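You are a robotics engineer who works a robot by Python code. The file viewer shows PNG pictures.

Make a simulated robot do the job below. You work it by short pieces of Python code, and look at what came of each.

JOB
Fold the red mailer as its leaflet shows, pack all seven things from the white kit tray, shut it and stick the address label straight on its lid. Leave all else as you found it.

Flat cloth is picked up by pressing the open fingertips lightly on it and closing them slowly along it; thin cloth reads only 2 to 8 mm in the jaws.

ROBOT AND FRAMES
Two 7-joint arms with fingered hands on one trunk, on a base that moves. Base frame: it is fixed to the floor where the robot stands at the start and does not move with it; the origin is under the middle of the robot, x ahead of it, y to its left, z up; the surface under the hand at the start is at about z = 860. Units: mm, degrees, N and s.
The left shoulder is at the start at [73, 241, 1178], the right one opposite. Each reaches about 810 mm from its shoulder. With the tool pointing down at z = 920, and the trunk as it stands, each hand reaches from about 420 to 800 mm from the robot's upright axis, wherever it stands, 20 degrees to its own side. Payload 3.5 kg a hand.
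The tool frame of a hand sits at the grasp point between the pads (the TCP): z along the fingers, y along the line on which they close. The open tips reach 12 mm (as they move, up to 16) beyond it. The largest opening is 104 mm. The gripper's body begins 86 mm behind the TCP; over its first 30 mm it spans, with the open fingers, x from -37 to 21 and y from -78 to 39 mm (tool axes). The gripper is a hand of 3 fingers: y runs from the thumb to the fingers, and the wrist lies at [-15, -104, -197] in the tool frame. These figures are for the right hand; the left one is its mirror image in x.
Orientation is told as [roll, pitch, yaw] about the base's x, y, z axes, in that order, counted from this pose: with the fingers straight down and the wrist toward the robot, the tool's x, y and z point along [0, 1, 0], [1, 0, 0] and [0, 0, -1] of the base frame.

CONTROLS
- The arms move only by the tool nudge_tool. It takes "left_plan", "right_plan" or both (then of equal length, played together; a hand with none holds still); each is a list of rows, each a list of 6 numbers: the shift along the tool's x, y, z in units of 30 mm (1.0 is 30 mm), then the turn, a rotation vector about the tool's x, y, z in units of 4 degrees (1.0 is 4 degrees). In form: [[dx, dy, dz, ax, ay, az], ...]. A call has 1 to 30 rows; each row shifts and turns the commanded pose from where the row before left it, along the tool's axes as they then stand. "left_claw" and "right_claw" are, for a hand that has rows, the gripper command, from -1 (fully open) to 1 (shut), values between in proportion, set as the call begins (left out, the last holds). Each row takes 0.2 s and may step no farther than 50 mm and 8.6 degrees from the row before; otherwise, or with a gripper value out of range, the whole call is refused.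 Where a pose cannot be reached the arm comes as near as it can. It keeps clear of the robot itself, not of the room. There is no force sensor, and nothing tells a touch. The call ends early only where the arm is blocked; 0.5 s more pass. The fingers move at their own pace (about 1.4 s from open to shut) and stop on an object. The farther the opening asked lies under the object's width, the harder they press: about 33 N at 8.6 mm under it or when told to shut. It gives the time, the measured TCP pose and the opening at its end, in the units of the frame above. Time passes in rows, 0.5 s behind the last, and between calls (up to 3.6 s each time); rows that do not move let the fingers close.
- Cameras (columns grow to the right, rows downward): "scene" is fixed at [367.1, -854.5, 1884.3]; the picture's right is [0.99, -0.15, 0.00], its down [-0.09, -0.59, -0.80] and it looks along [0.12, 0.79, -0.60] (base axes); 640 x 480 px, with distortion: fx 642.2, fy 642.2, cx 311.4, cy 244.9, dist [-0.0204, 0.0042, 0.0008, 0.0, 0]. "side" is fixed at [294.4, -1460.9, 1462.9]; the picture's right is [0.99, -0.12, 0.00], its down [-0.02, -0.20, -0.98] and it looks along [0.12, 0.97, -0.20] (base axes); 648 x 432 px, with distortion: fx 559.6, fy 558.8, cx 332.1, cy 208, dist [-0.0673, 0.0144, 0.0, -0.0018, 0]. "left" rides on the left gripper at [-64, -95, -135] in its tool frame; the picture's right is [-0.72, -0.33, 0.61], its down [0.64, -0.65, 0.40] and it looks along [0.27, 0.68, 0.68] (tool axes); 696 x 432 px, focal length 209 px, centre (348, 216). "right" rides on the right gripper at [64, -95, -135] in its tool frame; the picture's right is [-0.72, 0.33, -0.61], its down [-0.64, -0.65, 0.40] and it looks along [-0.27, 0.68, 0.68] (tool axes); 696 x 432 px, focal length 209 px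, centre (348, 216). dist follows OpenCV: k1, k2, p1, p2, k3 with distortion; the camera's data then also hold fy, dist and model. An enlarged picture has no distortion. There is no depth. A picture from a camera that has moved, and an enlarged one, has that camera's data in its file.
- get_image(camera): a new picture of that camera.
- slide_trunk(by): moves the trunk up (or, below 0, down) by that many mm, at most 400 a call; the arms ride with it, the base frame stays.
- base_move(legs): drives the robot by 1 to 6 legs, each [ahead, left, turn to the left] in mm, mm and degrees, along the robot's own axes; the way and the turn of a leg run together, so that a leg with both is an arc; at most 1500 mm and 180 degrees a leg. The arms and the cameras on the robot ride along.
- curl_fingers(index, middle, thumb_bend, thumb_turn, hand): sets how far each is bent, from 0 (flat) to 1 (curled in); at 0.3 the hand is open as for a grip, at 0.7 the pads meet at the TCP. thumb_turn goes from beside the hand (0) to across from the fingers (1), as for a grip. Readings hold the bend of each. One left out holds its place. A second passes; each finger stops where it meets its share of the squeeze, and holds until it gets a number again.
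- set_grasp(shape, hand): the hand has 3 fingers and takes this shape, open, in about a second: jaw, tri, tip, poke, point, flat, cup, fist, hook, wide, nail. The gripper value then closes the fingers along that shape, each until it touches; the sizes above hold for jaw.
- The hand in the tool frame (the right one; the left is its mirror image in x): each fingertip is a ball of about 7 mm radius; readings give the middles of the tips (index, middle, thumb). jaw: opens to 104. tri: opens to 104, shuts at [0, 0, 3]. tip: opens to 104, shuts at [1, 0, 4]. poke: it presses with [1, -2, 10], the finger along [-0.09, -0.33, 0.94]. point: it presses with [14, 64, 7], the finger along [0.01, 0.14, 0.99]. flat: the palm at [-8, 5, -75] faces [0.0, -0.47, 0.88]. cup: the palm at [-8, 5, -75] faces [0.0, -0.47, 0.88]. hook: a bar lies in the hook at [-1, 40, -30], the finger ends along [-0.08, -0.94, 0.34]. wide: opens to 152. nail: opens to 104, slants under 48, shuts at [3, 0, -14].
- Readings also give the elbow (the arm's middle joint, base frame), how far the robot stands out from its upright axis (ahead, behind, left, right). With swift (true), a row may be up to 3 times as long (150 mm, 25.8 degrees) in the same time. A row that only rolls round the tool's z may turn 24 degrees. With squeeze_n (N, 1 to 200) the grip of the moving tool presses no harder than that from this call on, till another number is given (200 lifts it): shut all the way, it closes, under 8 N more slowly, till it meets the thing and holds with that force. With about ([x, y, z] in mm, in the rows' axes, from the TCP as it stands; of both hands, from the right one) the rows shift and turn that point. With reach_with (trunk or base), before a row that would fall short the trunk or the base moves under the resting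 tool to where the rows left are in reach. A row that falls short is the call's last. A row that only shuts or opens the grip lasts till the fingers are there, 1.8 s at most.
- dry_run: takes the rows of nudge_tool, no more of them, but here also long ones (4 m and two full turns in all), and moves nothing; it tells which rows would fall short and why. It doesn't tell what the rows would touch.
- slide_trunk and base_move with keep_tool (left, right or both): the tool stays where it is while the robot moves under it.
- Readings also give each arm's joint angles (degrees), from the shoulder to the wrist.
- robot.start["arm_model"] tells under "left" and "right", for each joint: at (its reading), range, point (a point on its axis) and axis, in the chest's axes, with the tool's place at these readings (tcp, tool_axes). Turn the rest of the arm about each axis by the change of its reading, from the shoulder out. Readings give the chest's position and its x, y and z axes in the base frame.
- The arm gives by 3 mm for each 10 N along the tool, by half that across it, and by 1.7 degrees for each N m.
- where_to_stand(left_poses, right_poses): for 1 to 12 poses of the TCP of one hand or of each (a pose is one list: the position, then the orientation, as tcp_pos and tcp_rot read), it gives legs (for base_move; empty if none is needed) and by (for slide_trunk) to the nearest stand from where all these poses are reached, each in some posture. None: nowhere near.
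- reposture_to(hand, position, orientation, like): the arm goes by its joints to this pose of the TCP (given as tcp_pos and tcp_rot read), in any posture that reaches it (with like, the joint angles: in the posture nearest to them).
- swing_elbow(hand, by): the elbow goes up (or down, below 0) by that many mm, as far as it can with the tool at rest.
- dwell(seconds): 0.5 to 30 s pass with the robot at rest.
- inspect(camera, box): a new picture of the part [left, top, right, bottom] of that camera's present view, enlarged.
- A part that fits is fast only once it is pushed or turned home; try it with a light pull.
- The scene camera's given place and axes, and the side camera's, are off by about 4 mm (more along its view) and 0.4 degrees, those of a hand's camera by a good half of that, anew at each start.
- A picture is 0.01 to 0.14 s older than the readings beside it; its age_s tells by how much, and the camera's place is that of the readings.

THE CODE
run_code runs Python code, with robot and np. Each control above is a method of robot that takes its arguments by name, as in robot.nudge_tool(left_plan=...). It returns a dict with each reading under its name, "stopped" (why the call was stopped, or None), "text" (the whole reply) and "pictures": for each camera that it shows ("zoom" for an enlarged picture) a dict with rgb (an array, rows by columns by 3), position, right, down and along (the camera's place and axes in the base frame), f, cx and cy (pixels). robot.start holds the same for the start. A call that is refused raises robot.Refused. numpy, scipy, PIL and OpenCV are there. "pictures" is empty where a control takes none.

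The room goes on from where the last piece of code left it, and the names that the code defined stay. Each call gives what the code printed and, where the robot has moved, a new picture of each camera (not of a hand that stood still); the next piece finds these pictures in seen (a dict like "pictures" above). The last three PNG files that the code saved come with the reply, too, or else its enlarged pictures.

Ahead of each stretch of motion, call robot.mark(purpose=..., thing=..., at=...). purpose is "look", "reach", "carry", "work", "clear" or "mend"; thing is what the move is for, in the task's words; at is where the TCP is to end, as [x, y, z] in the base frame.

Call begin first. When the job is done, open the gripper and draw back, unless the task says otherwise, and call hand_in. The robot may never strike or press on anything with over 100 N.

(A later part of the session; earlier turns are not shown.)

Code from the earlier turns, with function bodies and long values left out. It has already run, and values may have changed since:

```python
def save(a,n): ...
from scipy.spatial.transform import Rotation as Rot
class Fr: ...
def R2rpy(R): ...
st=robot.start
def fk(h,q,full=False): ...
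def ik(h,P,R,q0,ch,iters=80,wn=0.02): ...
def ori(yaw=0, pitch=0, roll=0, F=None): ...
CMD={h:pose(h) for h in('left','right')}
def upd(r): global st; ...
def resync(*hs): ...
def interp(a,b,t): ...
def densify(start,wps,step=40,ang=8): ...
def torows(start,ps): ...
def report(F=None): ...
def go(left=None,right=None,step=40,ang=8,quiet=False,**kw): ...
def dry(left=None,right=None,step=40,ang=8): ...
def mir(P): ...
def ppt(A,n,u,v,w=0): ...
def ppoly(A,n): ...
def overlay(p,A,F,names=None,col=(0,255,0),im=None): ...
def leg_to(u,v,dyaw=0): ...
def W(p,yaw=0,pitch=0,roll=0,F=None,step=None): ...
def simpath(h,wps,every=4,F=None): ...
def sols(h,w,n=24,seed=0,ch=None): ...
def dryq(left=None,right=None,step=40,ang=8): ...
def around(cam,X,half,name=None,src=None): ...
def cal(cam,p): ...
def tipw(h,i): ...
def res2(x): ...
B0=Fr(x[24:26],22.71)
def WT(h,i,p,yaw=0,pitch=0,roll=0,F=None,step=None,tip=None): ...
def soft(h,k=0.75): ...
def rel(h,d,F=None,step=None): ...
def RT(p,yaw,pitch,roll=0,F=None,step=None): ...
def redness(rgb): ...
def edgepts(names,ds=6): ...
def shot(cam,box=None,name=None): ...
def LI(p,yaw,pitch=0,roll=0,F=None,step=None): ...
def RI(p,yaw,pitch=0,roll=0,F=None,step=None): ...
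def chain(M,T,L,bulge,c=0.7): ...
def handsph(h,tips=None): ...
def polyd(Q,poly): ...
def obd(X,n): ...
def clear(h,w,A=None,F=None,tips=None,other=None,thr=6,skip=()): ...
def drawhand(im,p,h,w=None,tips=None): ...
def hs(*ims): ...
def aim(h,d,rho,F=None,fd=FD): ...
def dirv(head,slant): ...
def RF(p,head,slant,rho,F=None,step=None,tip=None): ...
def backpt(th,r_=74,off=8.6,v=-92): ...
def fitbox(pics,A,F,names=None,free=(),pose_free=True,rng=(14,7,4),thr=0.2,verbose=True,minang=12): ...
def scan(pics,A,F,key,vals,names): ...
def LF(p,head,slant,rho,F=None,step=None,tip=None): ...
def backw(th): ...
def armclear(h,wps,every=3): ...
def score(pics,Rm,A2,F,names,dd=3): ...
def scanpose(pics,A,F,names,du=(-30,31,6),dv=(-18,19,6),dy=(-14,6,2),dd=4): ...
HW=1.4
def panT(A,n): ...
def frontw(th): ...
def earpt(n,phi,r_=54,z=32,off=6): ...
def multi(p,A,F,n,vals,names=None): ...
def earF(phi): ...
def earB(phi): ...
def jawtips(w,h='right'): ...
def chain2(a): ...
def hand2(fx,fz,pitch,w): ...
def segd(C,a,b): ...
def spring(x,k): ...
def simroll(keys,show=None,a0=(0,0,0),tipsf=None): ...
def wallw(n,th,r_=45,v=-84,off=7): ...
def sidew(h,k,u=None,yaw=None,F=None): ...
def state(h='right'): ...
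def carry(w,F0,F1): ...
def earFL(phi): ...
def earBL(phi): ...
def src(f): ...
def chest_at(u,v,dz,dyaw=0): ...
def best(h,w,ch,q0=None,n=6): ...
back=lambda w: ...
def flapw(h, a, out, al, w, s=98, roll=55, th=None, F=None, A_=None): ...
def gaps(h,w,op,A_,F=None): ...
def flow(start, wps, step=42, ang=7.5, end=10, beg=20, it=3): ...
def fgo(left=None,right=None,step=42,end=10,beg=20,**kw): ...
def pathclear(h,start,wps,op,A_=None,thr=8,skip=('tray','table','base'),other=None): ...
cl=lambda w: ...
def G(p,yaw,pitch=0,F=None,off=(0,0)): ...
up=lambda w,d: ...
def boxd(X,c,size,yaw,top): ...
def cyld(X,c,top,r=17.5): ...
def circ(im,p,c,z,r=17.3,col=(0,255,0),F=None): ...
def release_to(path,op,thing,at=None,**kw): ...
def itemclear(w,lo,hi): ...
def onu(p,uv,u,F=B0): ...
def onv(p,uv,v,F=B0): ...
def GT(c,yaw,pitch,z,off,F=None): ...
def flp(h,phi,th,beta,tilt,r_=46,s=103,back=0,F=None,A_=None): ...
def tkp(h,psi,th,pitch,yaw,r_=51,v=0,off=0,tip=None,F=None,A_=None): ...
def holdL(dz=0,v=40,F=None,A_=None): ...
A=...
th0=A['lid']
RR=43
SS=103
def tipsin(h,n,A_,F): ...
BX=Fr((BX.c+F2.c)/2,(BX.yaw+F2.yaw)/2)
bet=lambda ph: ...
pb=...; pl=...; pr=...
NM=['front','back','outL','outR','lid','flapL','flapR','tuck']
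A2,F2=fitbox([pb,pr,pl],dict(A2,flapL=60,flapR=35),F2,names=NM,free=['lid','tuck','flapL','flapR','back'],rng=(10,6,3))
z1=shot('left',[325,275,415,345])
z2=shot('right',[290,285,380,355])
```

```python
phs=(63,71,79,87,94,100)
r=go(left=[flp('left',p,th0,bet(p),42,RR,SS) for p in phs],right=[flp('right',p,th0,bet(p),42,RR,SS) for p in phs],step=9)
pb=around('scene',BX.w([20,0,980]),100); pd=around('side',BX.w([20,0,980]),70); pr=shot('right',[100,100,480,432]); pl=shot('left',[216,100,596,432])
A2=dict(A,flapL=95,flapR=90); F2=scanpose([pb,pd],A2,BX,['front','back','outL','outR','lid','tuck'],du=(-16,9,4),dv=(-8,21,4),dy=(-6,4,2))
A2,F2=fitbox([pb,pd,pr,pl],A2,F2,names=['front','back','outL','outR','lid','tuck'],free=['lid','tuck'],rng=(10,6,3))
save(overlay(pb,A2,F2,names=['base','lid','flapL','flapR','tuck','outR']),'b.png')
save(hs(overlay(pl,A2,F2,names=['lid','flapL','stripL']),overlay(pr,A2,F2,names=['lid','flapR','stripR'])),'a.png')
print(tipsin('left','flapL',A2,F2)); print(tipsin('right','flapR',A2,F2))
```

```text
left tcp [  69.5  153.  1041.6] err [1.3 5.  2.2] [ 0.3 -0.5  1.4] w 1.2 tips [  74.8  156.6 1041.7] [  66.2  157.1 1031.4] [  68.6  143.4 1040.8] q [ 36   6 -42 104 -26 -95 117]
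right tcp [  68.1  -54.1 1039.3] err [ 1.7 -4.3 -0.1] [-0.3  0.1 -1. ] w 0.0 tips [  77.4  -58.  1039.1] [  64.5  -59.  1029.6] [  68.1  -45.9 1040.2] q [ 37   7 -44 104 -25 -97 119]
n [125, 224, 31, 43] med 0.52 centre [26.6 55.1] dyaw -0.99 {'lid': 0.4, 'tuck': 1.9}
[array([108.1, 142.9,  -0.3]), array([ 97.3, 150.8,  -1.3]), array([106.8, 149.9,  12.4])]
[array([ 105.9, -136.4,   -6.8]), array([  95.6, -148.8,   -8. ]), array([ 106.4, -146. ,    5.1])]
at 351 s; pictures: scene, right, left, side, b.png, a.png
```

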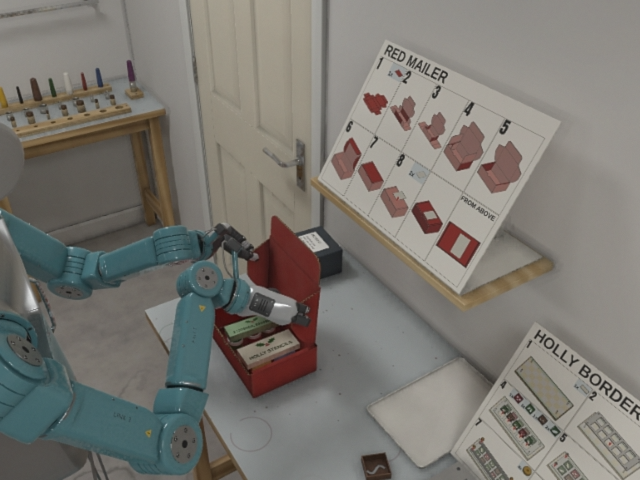

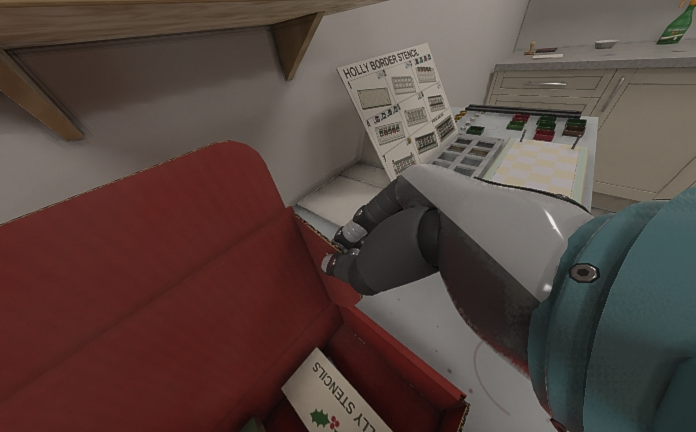

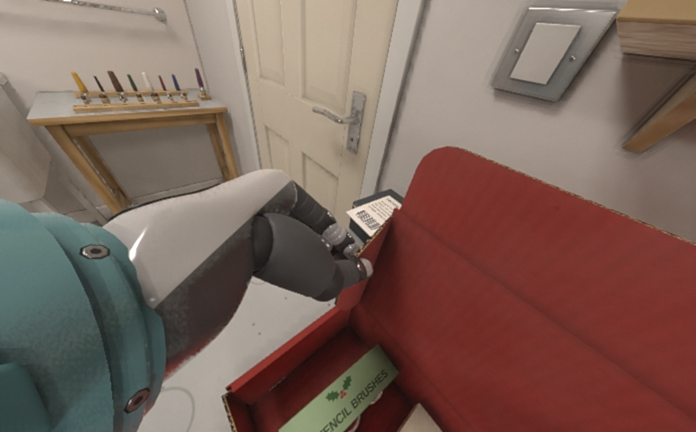

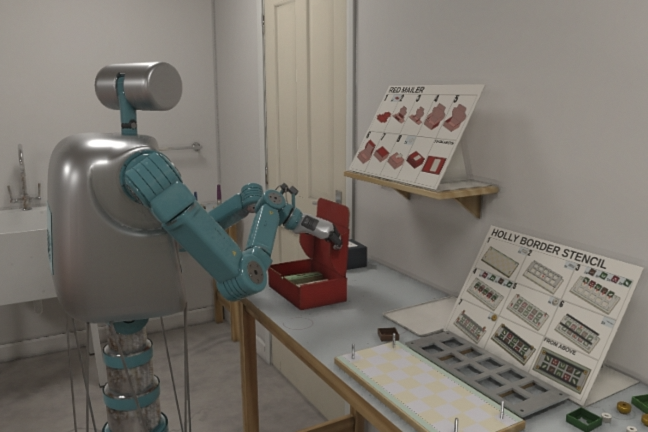

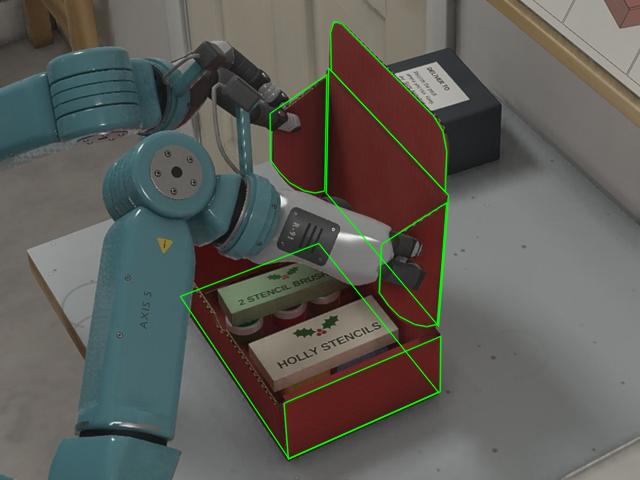

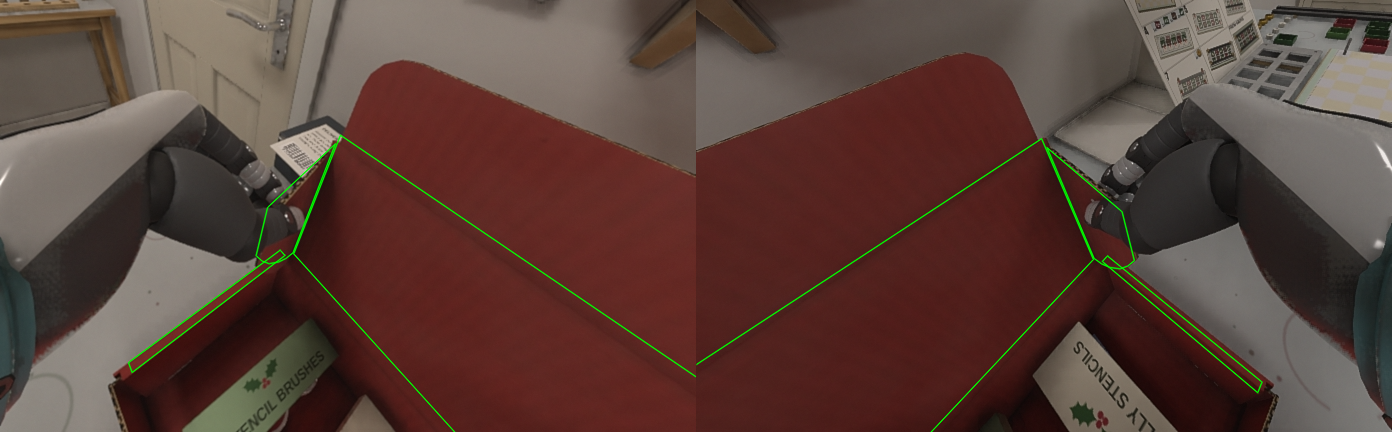

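```python
r=go(left=[rel('left',[0,2.5,0])],right=[rel('right',[0,8.5,0])],step=4)
def look(A0,F0,free=('lid','tuck'),names=('front','back','outL','outR','stripL','stripR','lid','tuck'),rng=(8,5,3),c=(20,0,960),hand=True):
    global pb,pd,pr,pl
    pb=around('scene',F0.w(list(c)),95); pd=around('side',F0.w(list(c)),65); pr=shot('right',[100,100,500,432]); pl=shot('left',[196,100,596,432])
    return fitbox([pb,pd]+([pr,pl] if hand else []),A0,F0,names=list(names),free=list(free),rng=rng)
A2,F2=look(dict(A2,flapL=100,flapR=96),F2,free=('lid','tuck','back'),hand=False)
for h in('left','right'): print(h,[F2.l(tipw(h,i)).round(1) for i in range(3)])
save(hs(overlay(pb,A2,F2,names=['base','lid','flapL','flapR','tuck','outR']),overlay(pd,A2,F2,names=['base','lid','flapL','flapR','tuck','outR'])),'b.png')
z1=shot('left',[305,265,405,345]); z2=shot('right',[300,265,400,345]); save(hs((z1['rgb']*1.6).clip(0,255),(z2['rgb']*1.6).clip(0,255)),'a.png')
```

```text
left tcp [  68.6  154.7 1041. ] err [0.4 4.1 1.6] [ 0.4 -0.4  1.4] w 1.0 tips [  73.8  159.1 1040.2] [  65.   159.6 1030.5] [  67.7  145.1 1040.2] q [ 36   6 -42 104 -26 -95 117]
right tcp [  67.2  -46.1 1040.2] err [ 0.8 -4.9  0.8] [-0.4 -0.1 -1.4] w 0.0 tips [  77.   -51.3 1040.3] [  64.2  -52.4 1030.5] [  67.3  -38.  1041.1] q [ 38   6 -44 103 -26 -98 119]
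n [139, 245] med 0.31 centre [27.6 57.1] dyaw -0.48 {'lid': -2.5, 'tuck': 2.7, 'back': 88.6}
left [array([  45.3,  102.4, 1040.2]), array([  36.6,  102.8, 1030.5]), array([  39.4,   88.3, 1040.2])]
right [array([  50.4, -107.9, 1040.3]), array([  37.5, -109.2, 1030.5]), array([  40.5,  -94.7, 1041.1])]
at 352 s; pictures: scene, right, side, b.png, a.png
```

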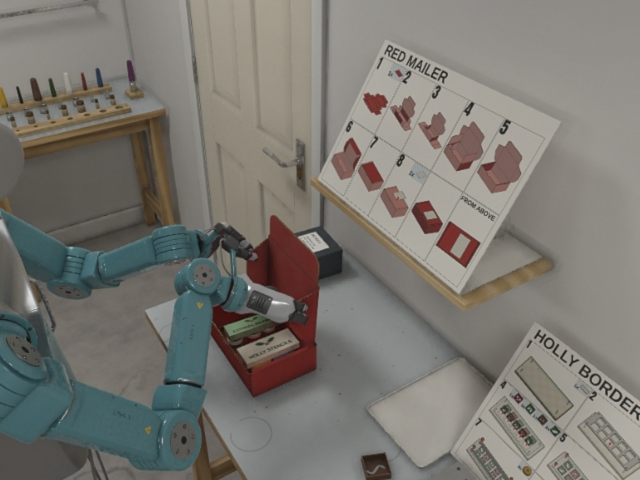

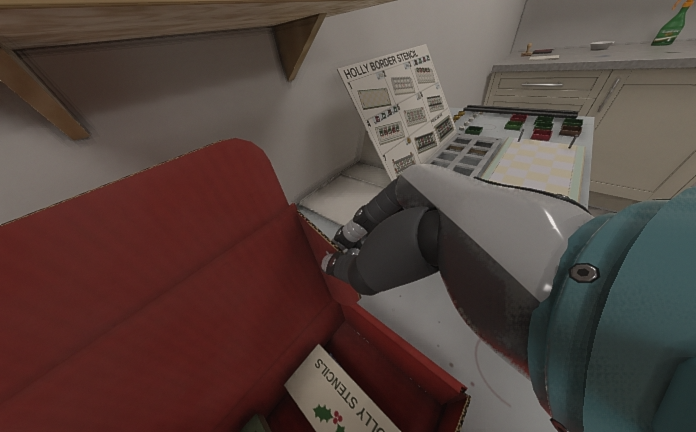

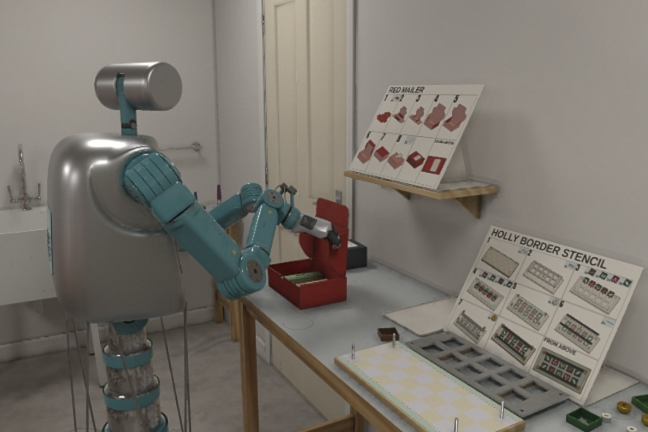

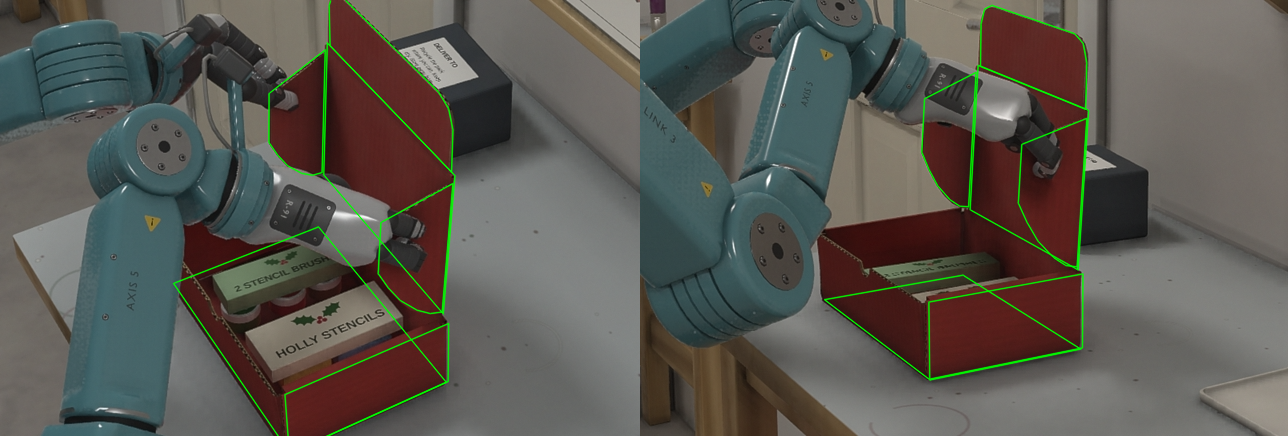

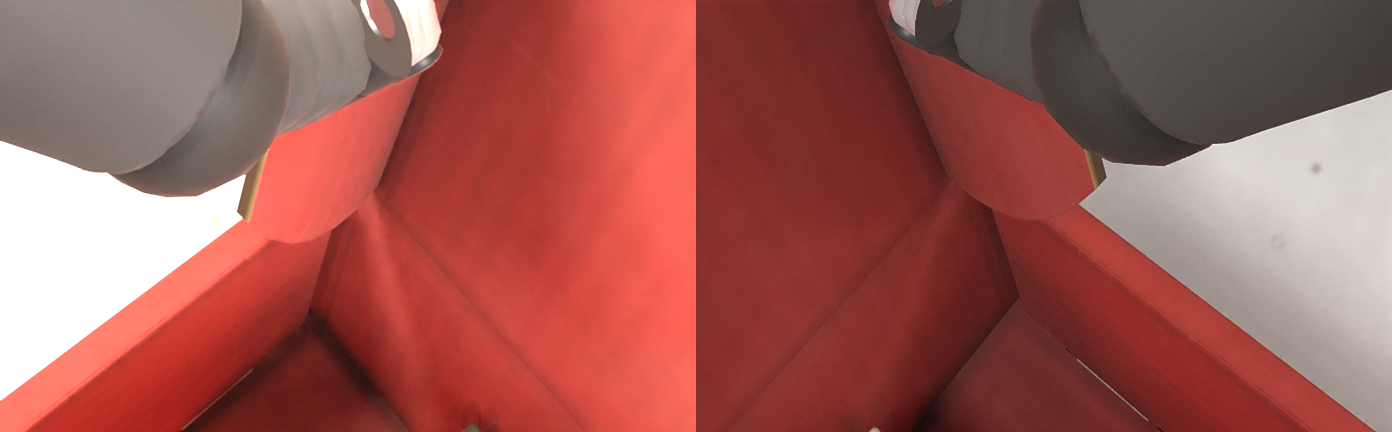

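```python
BX=F2; A=dict(A2,back=87.3,lid=-1.0,flapL=102,flapR=95)
HG=BX.w(ppt(A,'back',143.5,0,HW)); print(BX.l(HG))
C0={h:CMD[h] for h in('left','right')}; vax=BX.R[:,1]
def tiltw(h,d,k=0.36):
    P,R=C0[h]; c=P+R@np.array([0,0,3.5]); Rr=Rot.from_rotvec(-np.radians(d)*vax).as_matrix(); R2=Rot.from_rotvec(-np.radians(d*k)*vax).as_matrix()@R
    return (HG+Rr@(c-HG)-R2@np.array([0,0,3.5]),R2)
print(BX.l(tiltw('left',58)[0]),dryq(left=[tiltw('left',d) for d in range(6,60,6)],right=[tiltw('right',d) for d in range(6,60,6)]))
robot.mark(purpose='work',thing='lid of the mailer',at=[float(v) for v in tiltw('right',58)[0]])
ds=(4,9,14,19,24,29,34)
r=go(left=[tiltw('left',d) for d in ds],right=[tiltw('right',d) for d in ds],step=12)
A2,F2=look(dict(A,lid=33),BX,free=('lid','tuck'),hand=False,rng=(12,6,3))
save(hs(overlay(pb,A2,F2,names=['base','lid','flapL','flapR','tuck','outR']),overlay(pd,A2,F2,names=['base','lid','flapL','flapR','tuck','outR'])),'b.png')
save(hs((pl['rgb']*1.5).clip(0,255),(pr['rgb']*1.5).clip(0,255)),'a.png')
```

```text
[ 77.8  -0.  931.6]
every row is in reach
[-33.5  93.8 958.7] True
left tcp [  13.9  156.8 1006.6] err [-1.   5.8  5.7] [-0.  -0.7  1.1] w 1.5 tips [  19.5  160.8 1007.7] [ 12.  160.4 995.9] [  12.   146.6 1004.7] q [ 23  14 -51 112 -42 -87 132]
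right tcp [  12.7  -46.1 1004.7] err [-0.4 -5.3  3.9] [ 0.1 -0.4 -1.1] w 0.0 tips [  21.8  -50.9 1006.8] [ 10.9 -51.4 995.8] [  12.4  -38.  1003.9] q [ 25  12 -53 110 -43 -91 134]
n [92, 213] med 0.3 centre [30.  57.4] dyaw -0.13 {'lid': 33.5, 'tuck': -3.1}
at 354 s; pictures: scene, right, left, side, b.png, a.png
```

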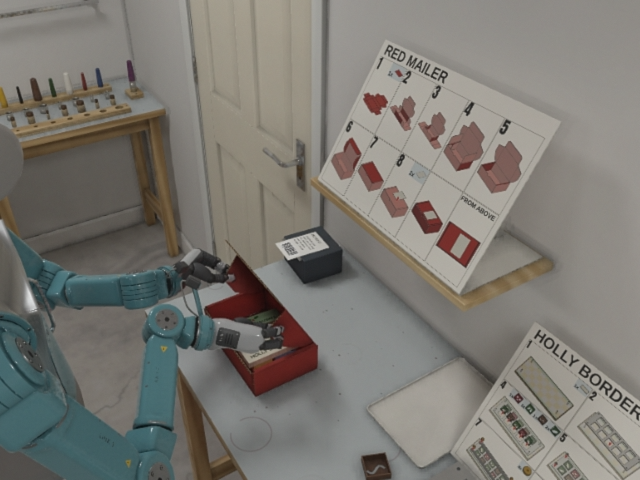

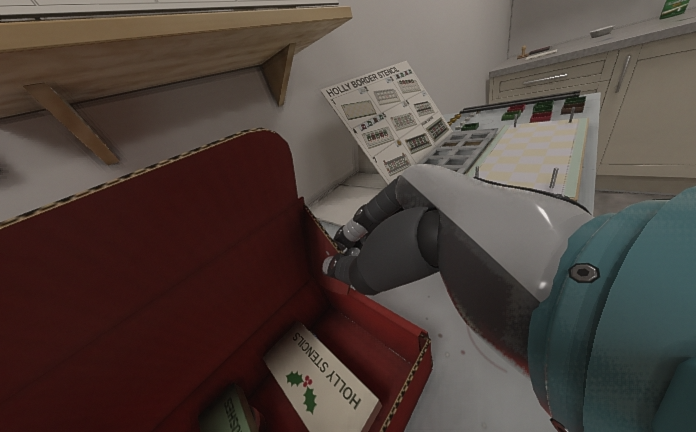

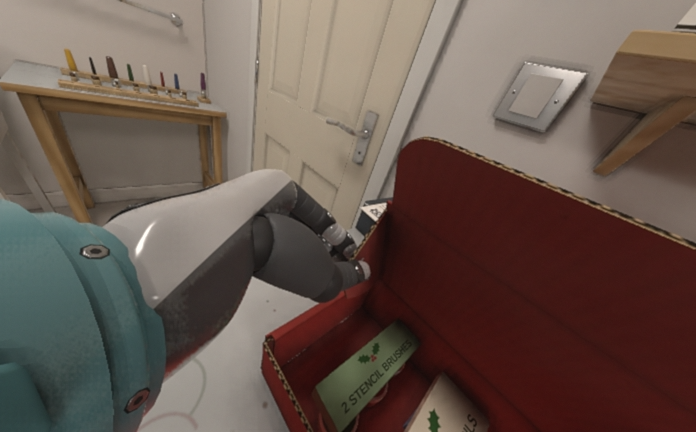

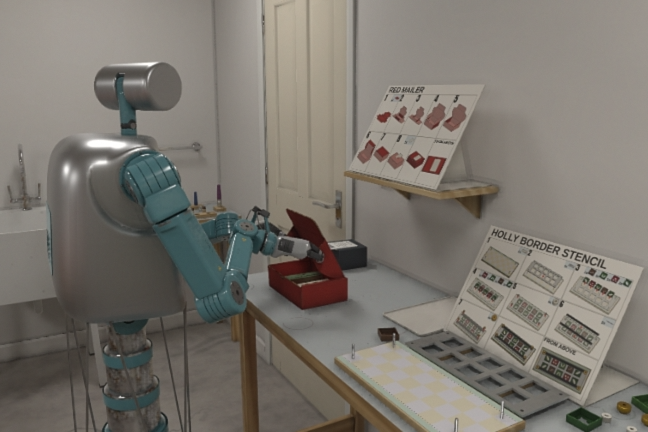

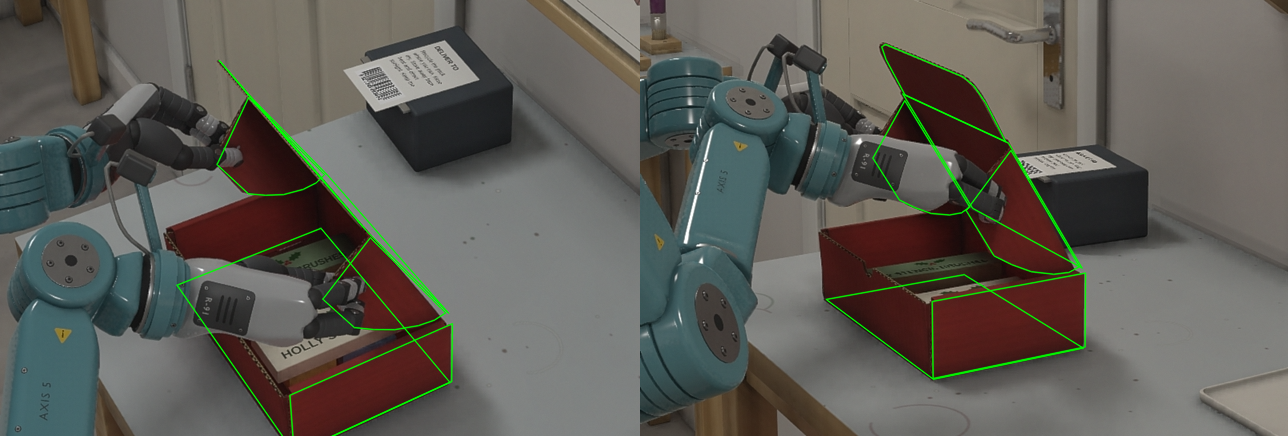

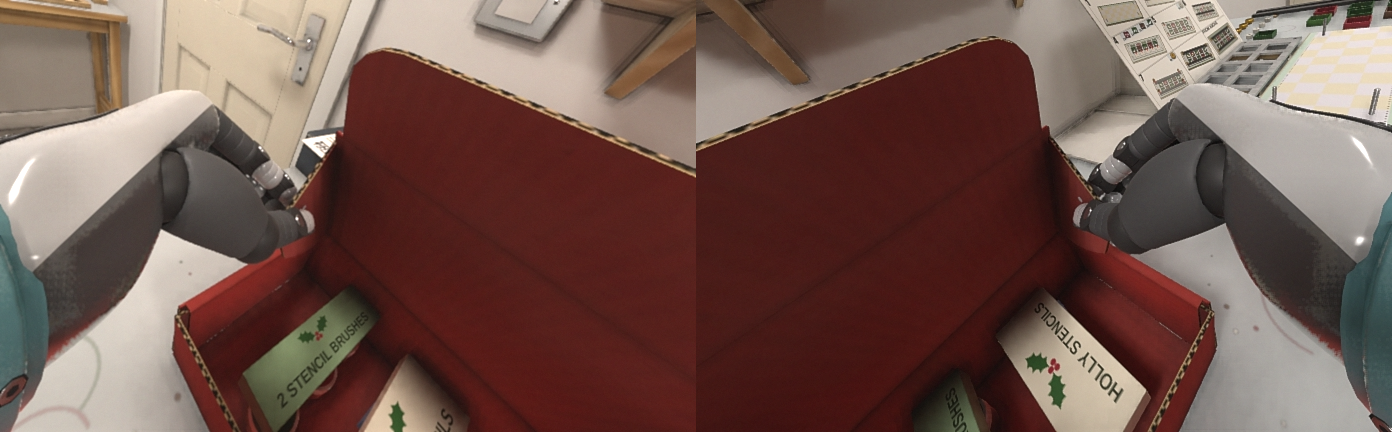

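```python
z1=around('scene',F2.w([55,-105,935]),22); z2=around('scene',F2.w([55,105,935]),22); z3=around('side',F2.w([55,-105,935]),18)
z4=shot('left',[320,255,410,325]); z5=shot('right',[290,255,380,325])
b=lambda p,g=1.8:(p['rgb']*g).clip(0,255)
save(hs(b(z1),b(z2)),'a.png'); save(b(z3),'b.png'); save(hs(b(z4),b(z5)),'c.png')
```

```text
at 354 s; pictures: a.png, b.png, c.png
```

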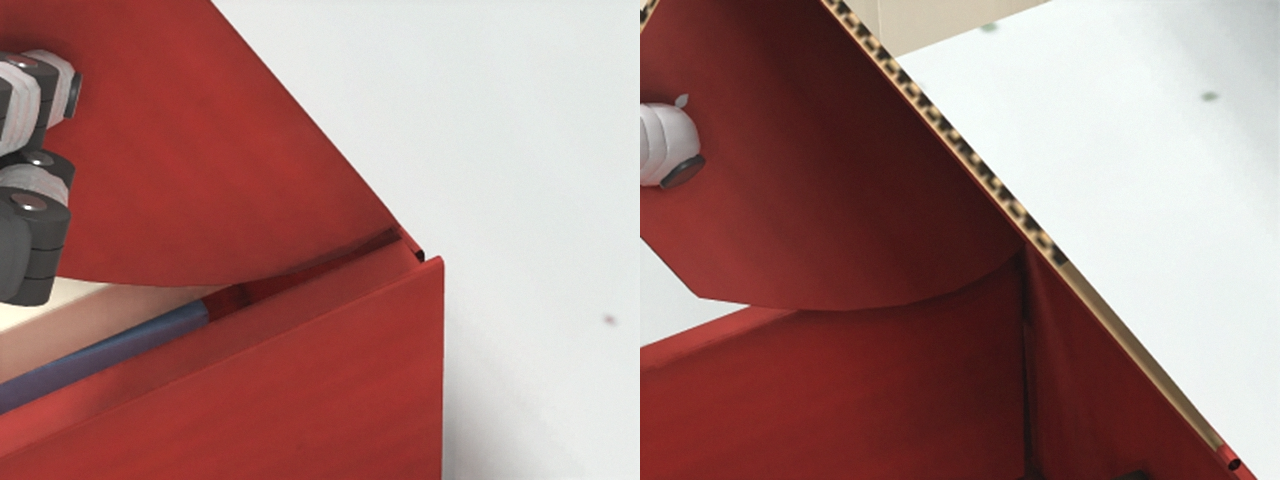

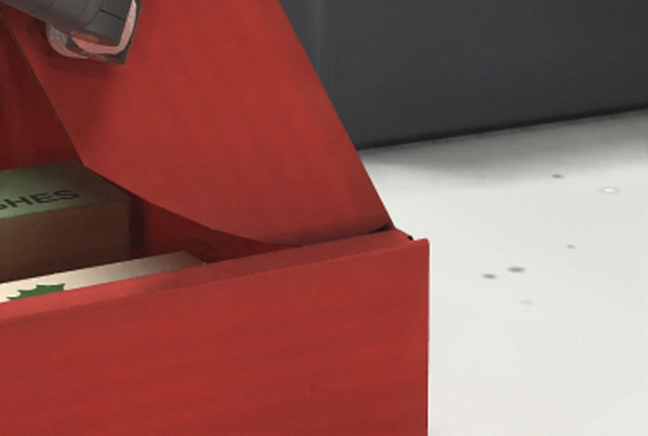

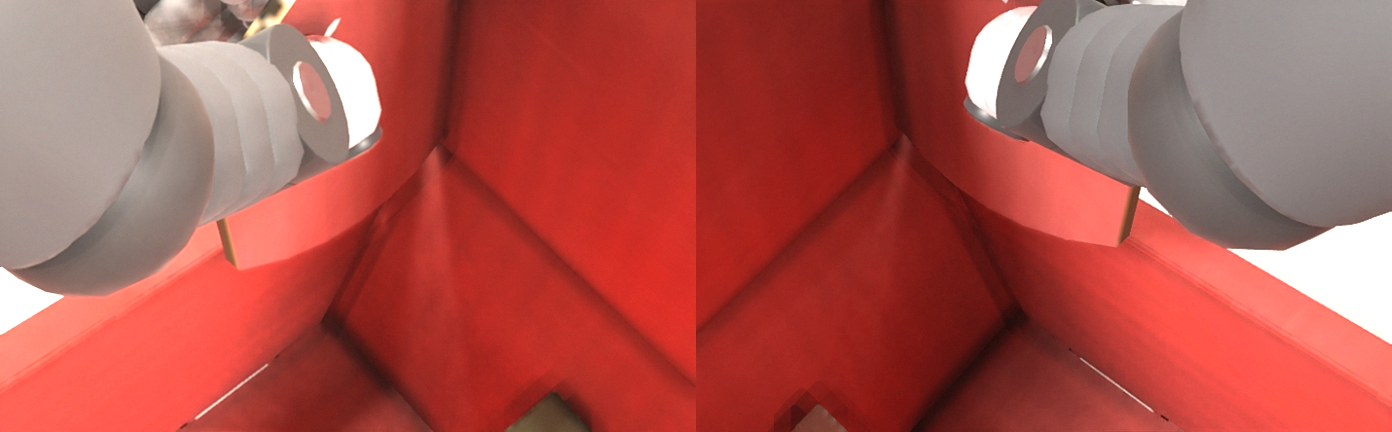

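```python
ds=(39,44,49,54,58)
r=go(left=[tiltw('left',d,0.40) for d in ds],right=[tiltw('right',d,0.40) for d in ds],step=12,squeeze_n=12)
A2,F2=look(dict(A,lid=56),F2,free=('lid','tuck'),hand=False,rng=(12,6,3))
save(hs(overlay(pb,A2,F2,names=['base','lid','flapL','flapR','tuck','outR']),overlay(pd,A2,F2,names=['base','lid','flapL','flapR','tuck','outR'])),'b.png')
save(hs((pl['rgb']*1.5).clip(0,255),(pr['rgb']*1.5).clip(0,255)),'a.png')
print(tipsin('left','flapL',A2,F2)); print(tipsin('right','flapR',A2,F2))
```

```text
left tcp [ -4.1 155.4 960.8] err [1.1 4.2 2.2] [-0.3 -0.6  1. ] w 1.8 tips [  5.  160.3 966.2] [ -5.6 157.  950. ] [ -6.2 144.2 959.1] q [ 17  16 -56 103 -59 -78 152]
right tcp [ -7.4 -44.8 962. ] err [-0.5 -4.1  3.6] [ 0.2 -0.5 -0.7] w 0.0 tips [  2.8 -48.2 969.4] [ -7.  -51.  952.2] [ -8.  -35.8 959. ] q [ 20  15 -60 102 -58 -83 153]
n [109, 81] med 0.38 centre [34.5 59.2] dyaw -1.35 {'lid': 58.1, 'tuck': -1.4}
[array([109.8, 137.8,  -2. ]), array([109.3, 157.4,  -2.6]), array([114.7, 153. ,  11.5])]
[array([ 109.4, -133.1,   -5.4]), array([ 107.7, -152.5,  -10.1]), array([ 112.6, -149. ,    5.5])]
at 356 s; pictures: scene, right, left, side, b.png, a.png
```

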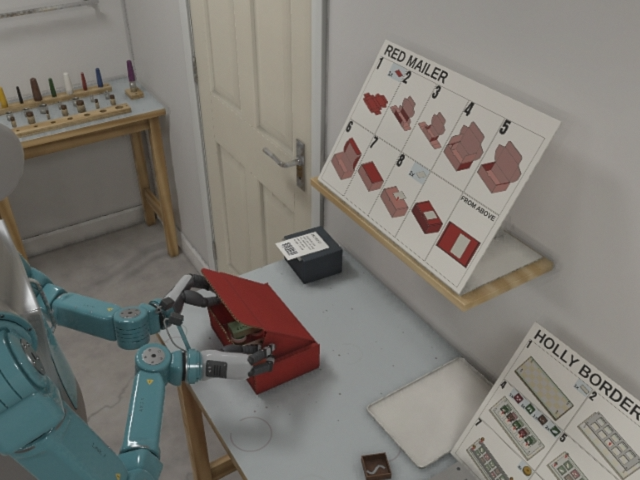

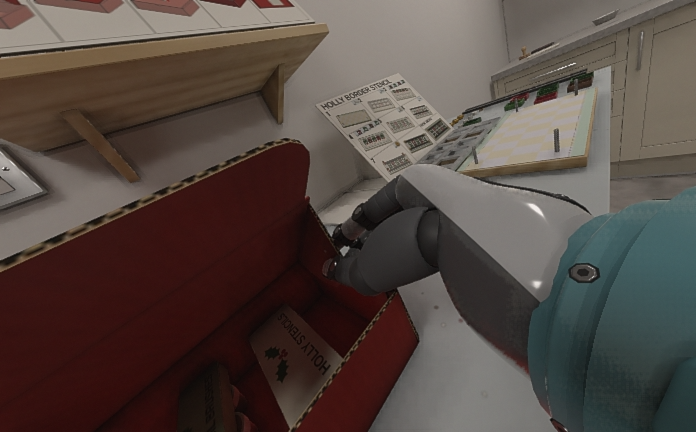

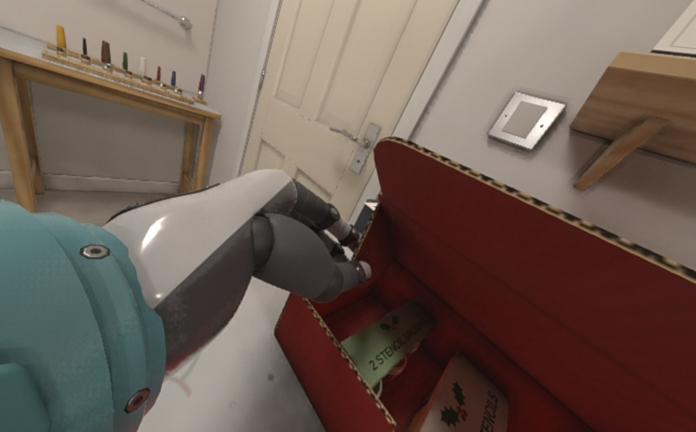

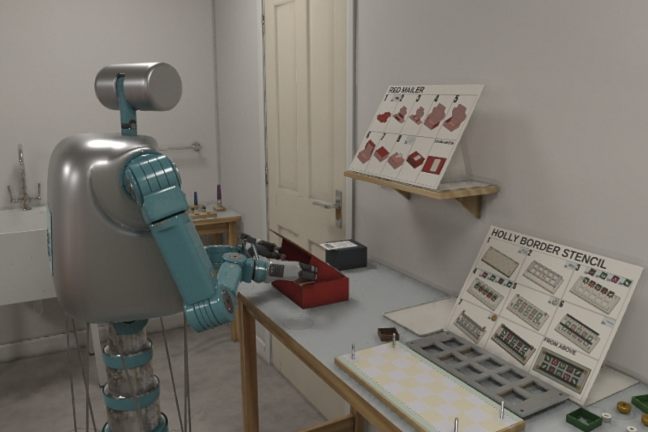

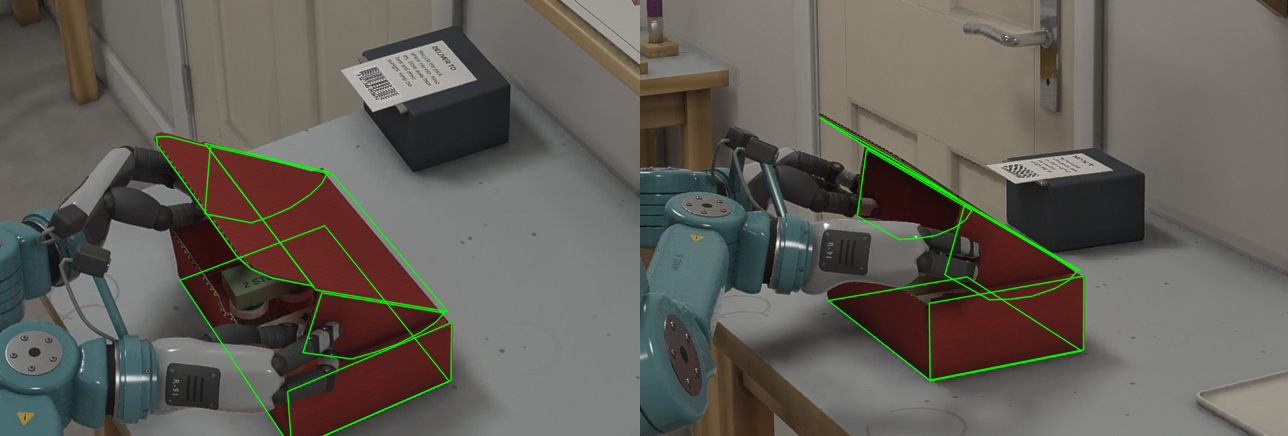

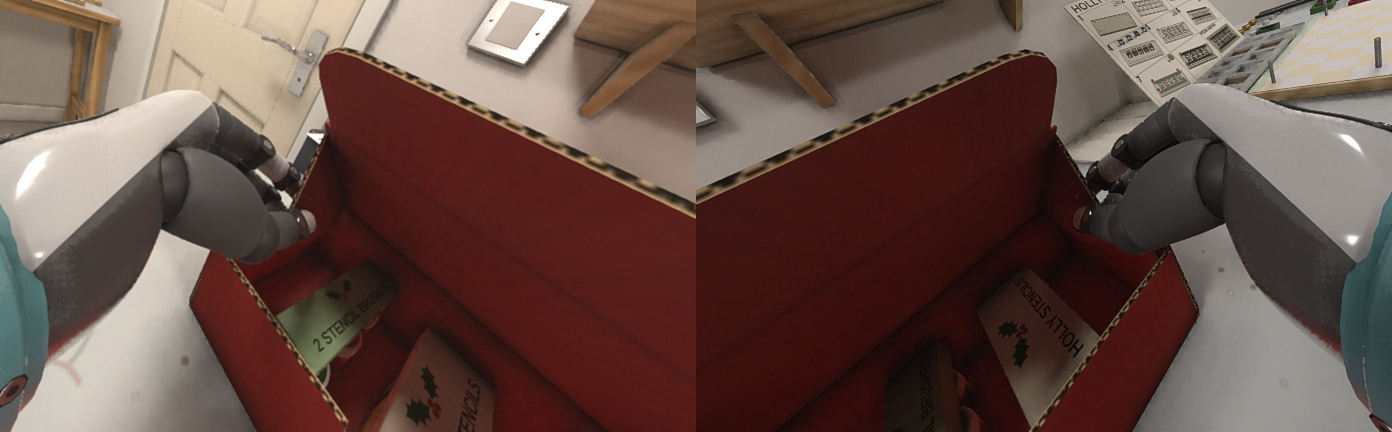

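```python
A3,F3=fitbox([pb,pd,pr,pl],dict(A2,back=90,lid=54),Fr(B0.w([32,58,0]),B0.yaw-0.5),names=['front','back','outL','outR','stripR','lid','tuck'],free=['lid','tuck','back','front'],rng=(8,5,3))
save(hs(overlay(pb,A3,F3,names=['base','lid','tuck','outR','front']),overlay(pd,A3,F3,names=['base','lid','tuck','outR','front'])),'b.png')
save(hs(overlay(pl,A3,F3,names=['front','tuck','lid']),overlay(pr,A3,F3,names=['front','tuck','lid'])),'a.png')
for h in('left','right'): print(h,[F3.l(tipw(h,i)).round(1) for i in range(3)])
print(ppt(A3,'tuck',352,0),ppt(A3,'back',143.5,0,HW),ppt(A3,'front',-143.5,0))
```

```text
n [165, 91, 68, 49] med 0.39 centre [34.6 59.3] dyaw -1.28 {'lid': 53.3, 'tuck': -3.4, 'back': 91.3, 'front': 87.9}
left [array([-31.8, 100.3, 966.2]), array([-42.3,  96.8, 950. ]), array([-42.6,  83.9, 959.1])]
right [array([ -29.4, -108.2,  969.4]), array([ -39.1, -111.2,  952.2]), array([-40.4, -96. , 959. ])]
[ -93.9    0.  1056.6] [ 72.9   0.  931.7] [-78.4   0.  931.6]
at 356 s; pictures: b.png, a.png
```

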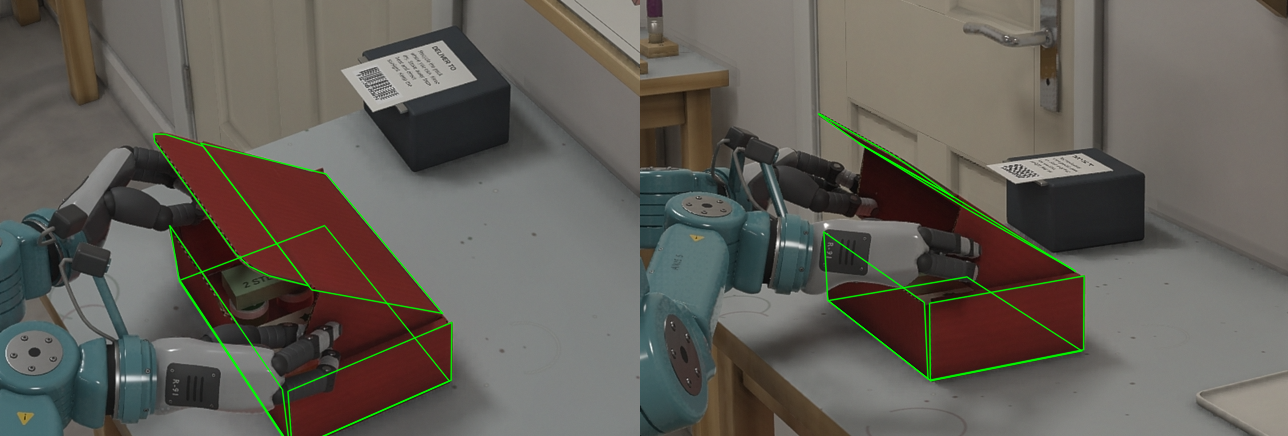

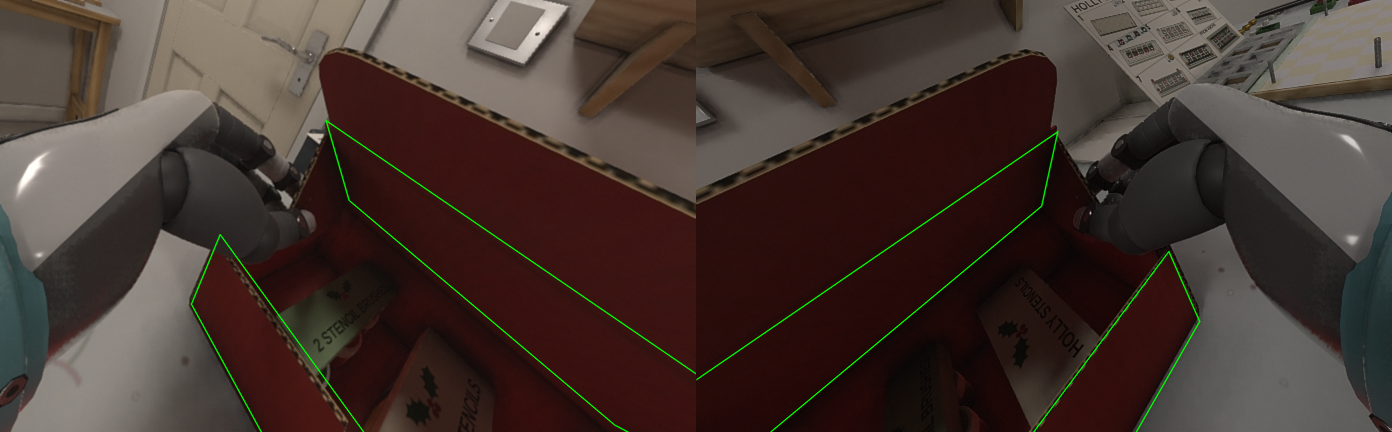

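```python
A=dict(A3,flapL=90,flapR=90); BX=F3
r=go(left=[rel('left',[0,16,1.5],F=BX)],right=[rel('right',[0,-6,2.5],F=BX)],step=5,squeeze_n=5)
thw=A['lid']
Tk=tkp('right',-3,thw,70,24,50,0)
pre=(Tk[0]-Tk[1]@np.array([0,0,55.]),Tk[1])
R0_=CMD['right']
path=[rel('right',[-75,-6,8],F=BX),interp((BX.w([-160,-70,1030]),R0_[1]),(BX.w([-160,-70,1030]),Tk[1]),0.55),pre,(Tk[0]-Tk[1]@np.array([0,0,28.]),Tk[1])]
pathclear('right',R0_,path,26,thr=8,other=(CMD['left'],jawtips(2,'left')))
print(clear('right',Tk,A,BX,tips=jawtips(26),other=(CMD['left'],jawtips(2,'left')),thr=25))
print(dryq(right=flow(R0_,path)+[Tk]))
A2,F2=look(A,BX,free=('lid','tuck','back'),hand=False)
```

```text
left tcp [ -5.4 166.2 961.1] err [-0.6 -1.   1. ] [-0.1 -0.3  0.3] w 1.7 tips [  1.4 169.3 965.7] [ -4.8 169.1 950. ] [ -7.1 154.7 957.9] q [ 16  18 -55 105 -58 -77 152]
right tcp [ -7.3 -47.3 961.7] err [-0.3 -0.7  0.8] [ 0.3 -0.2 -0.4] w 0.0 tips [  1.4 -50.7 967.2] [ -6.1 -55.2 951.6] [ -8.2 -36.5 958.7] q [ 19  16 -60 102 -58 -83 153]
   clear
other/cam:7 tuck/idx1:18 tuck/idx2:8 tuck/mid1:24 tuck/mid2:13 tuck/thb2:11
every row is in reach
True
n [184, 95] med 0.28 centre [37.5 60.6] dyaw -1.10 {'lid': 51.3, 'tuck': -3.1, 'back': 93.4}
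at 357 s; pictures: scene, left, side, 606_zoom.png, 607_zoom.png, 608_zoom.png
```

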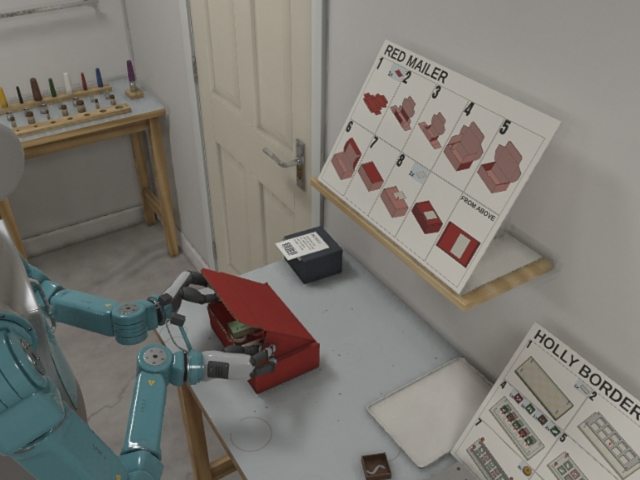

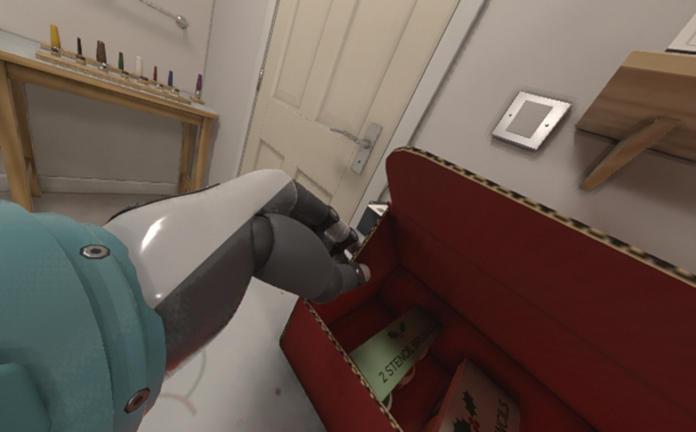

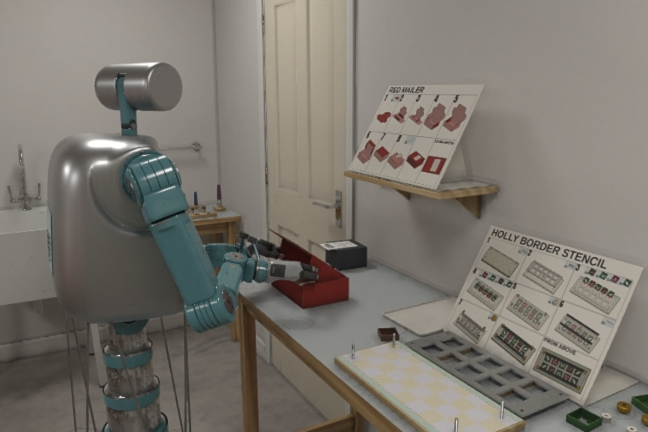

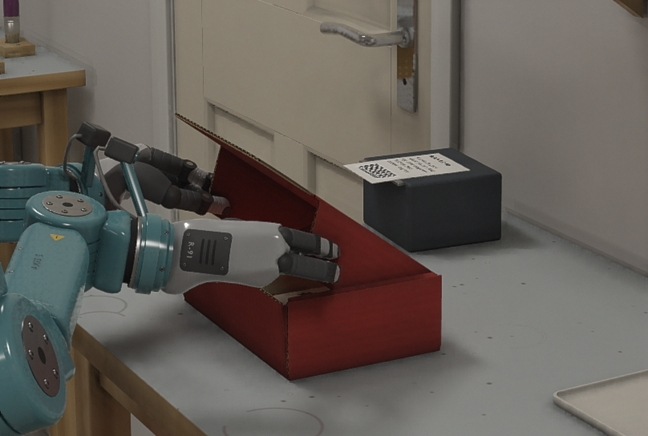

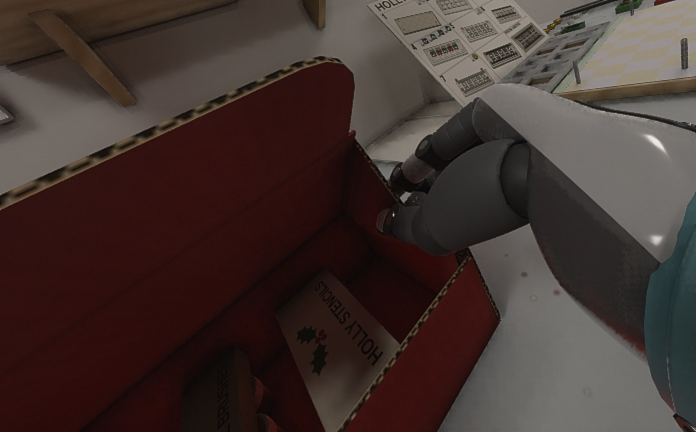

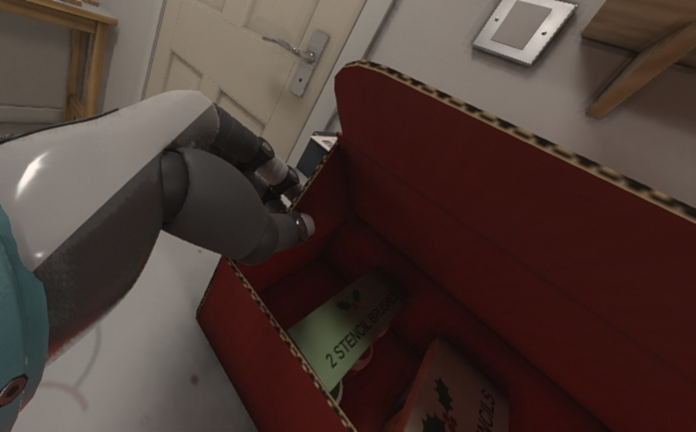

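```python
A=A2; BX=F2; thw=A['lid']; TV=-10
Tk=tkp('right',-3,thw,68,26,50,TV)
ax=lambda w,d:(w[0]-w[1]@np.array([0,0,float(d)]),w[1])
R0_=CMD['right']
path=[rel('right',[-75,-6,8],F=BX),interp((BX.w([-160,-75,1030]),R0_[1]),(BX.w([-160,-75,1030]),Tk[1]),0.55),ax(Tk,55),ax(Tk,26)]
pathclear('right',R0_,path,26,thr=8,other=(CMD['left'],jawtips(2,'left')))
print(clear('right',Tk,A,BX,tips=jawtips(26),other=(CMD['left'],jawtips(2,'left')),thr=25))
robot.mark(purpose='reach',thing='tuck flap of the lid',at=[float(v) for v in Tk[0]])
r=go(right=[R0_]+flow(R0_,path,step=30,beg=12,end=12),ang=8.5,right_claw=cl(28))
A2,F2=look(A,BX,free=('lid','tuck','back','front'),hand=False)
save(hs(overlay(pb,A2,F2,names=['base','lid','tuck','outR','front']),overlay(pd,A2,F2,names=['base','lid','tuck','outR','front'])),'b.png')
save(overlay(dict(pr,rgb=(pr['rgb']*1.5).clip(0,255)),A2,F2,names=['front','tuck','lid']),'a.png')
```

```text
clear
other/cam:24 tuck/idx1:19 tuck/idx2:8 tuck/mid2:14 tuck/thb2:11
left tcp [ -4.7 166.5 958.5] err [ 0.2 -0.7 -1.6] [-0.  -0.2  0.2] w 0.4 tips [  2.2 169.6 963.1] [ -4.  169.4 947.4] [ -5.5 155.2 956.5] q [ 16  18 -55 105 -58 -77 152]
right tcp [ -72.6   41.1 1058.9] err [1.  0.4 0.3] [ 0.2 -0.1  0.4] w 29.3 tips [ -64.8   51.  1077.2] [ -57.    36.5 1076.3] [ -77.    37.5 1037.3] q [ 35  35 -82 122 -72 -59  98]
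n [151, 132] med 0.28 centre [37.9 58.3] dyaw -0.99 {'lid': 51.0, 'tuck': -2.8, 'back': 93.2, 'front': 85.6}
at 362 s; pictures: scene, right, side, b.png, a.png
```

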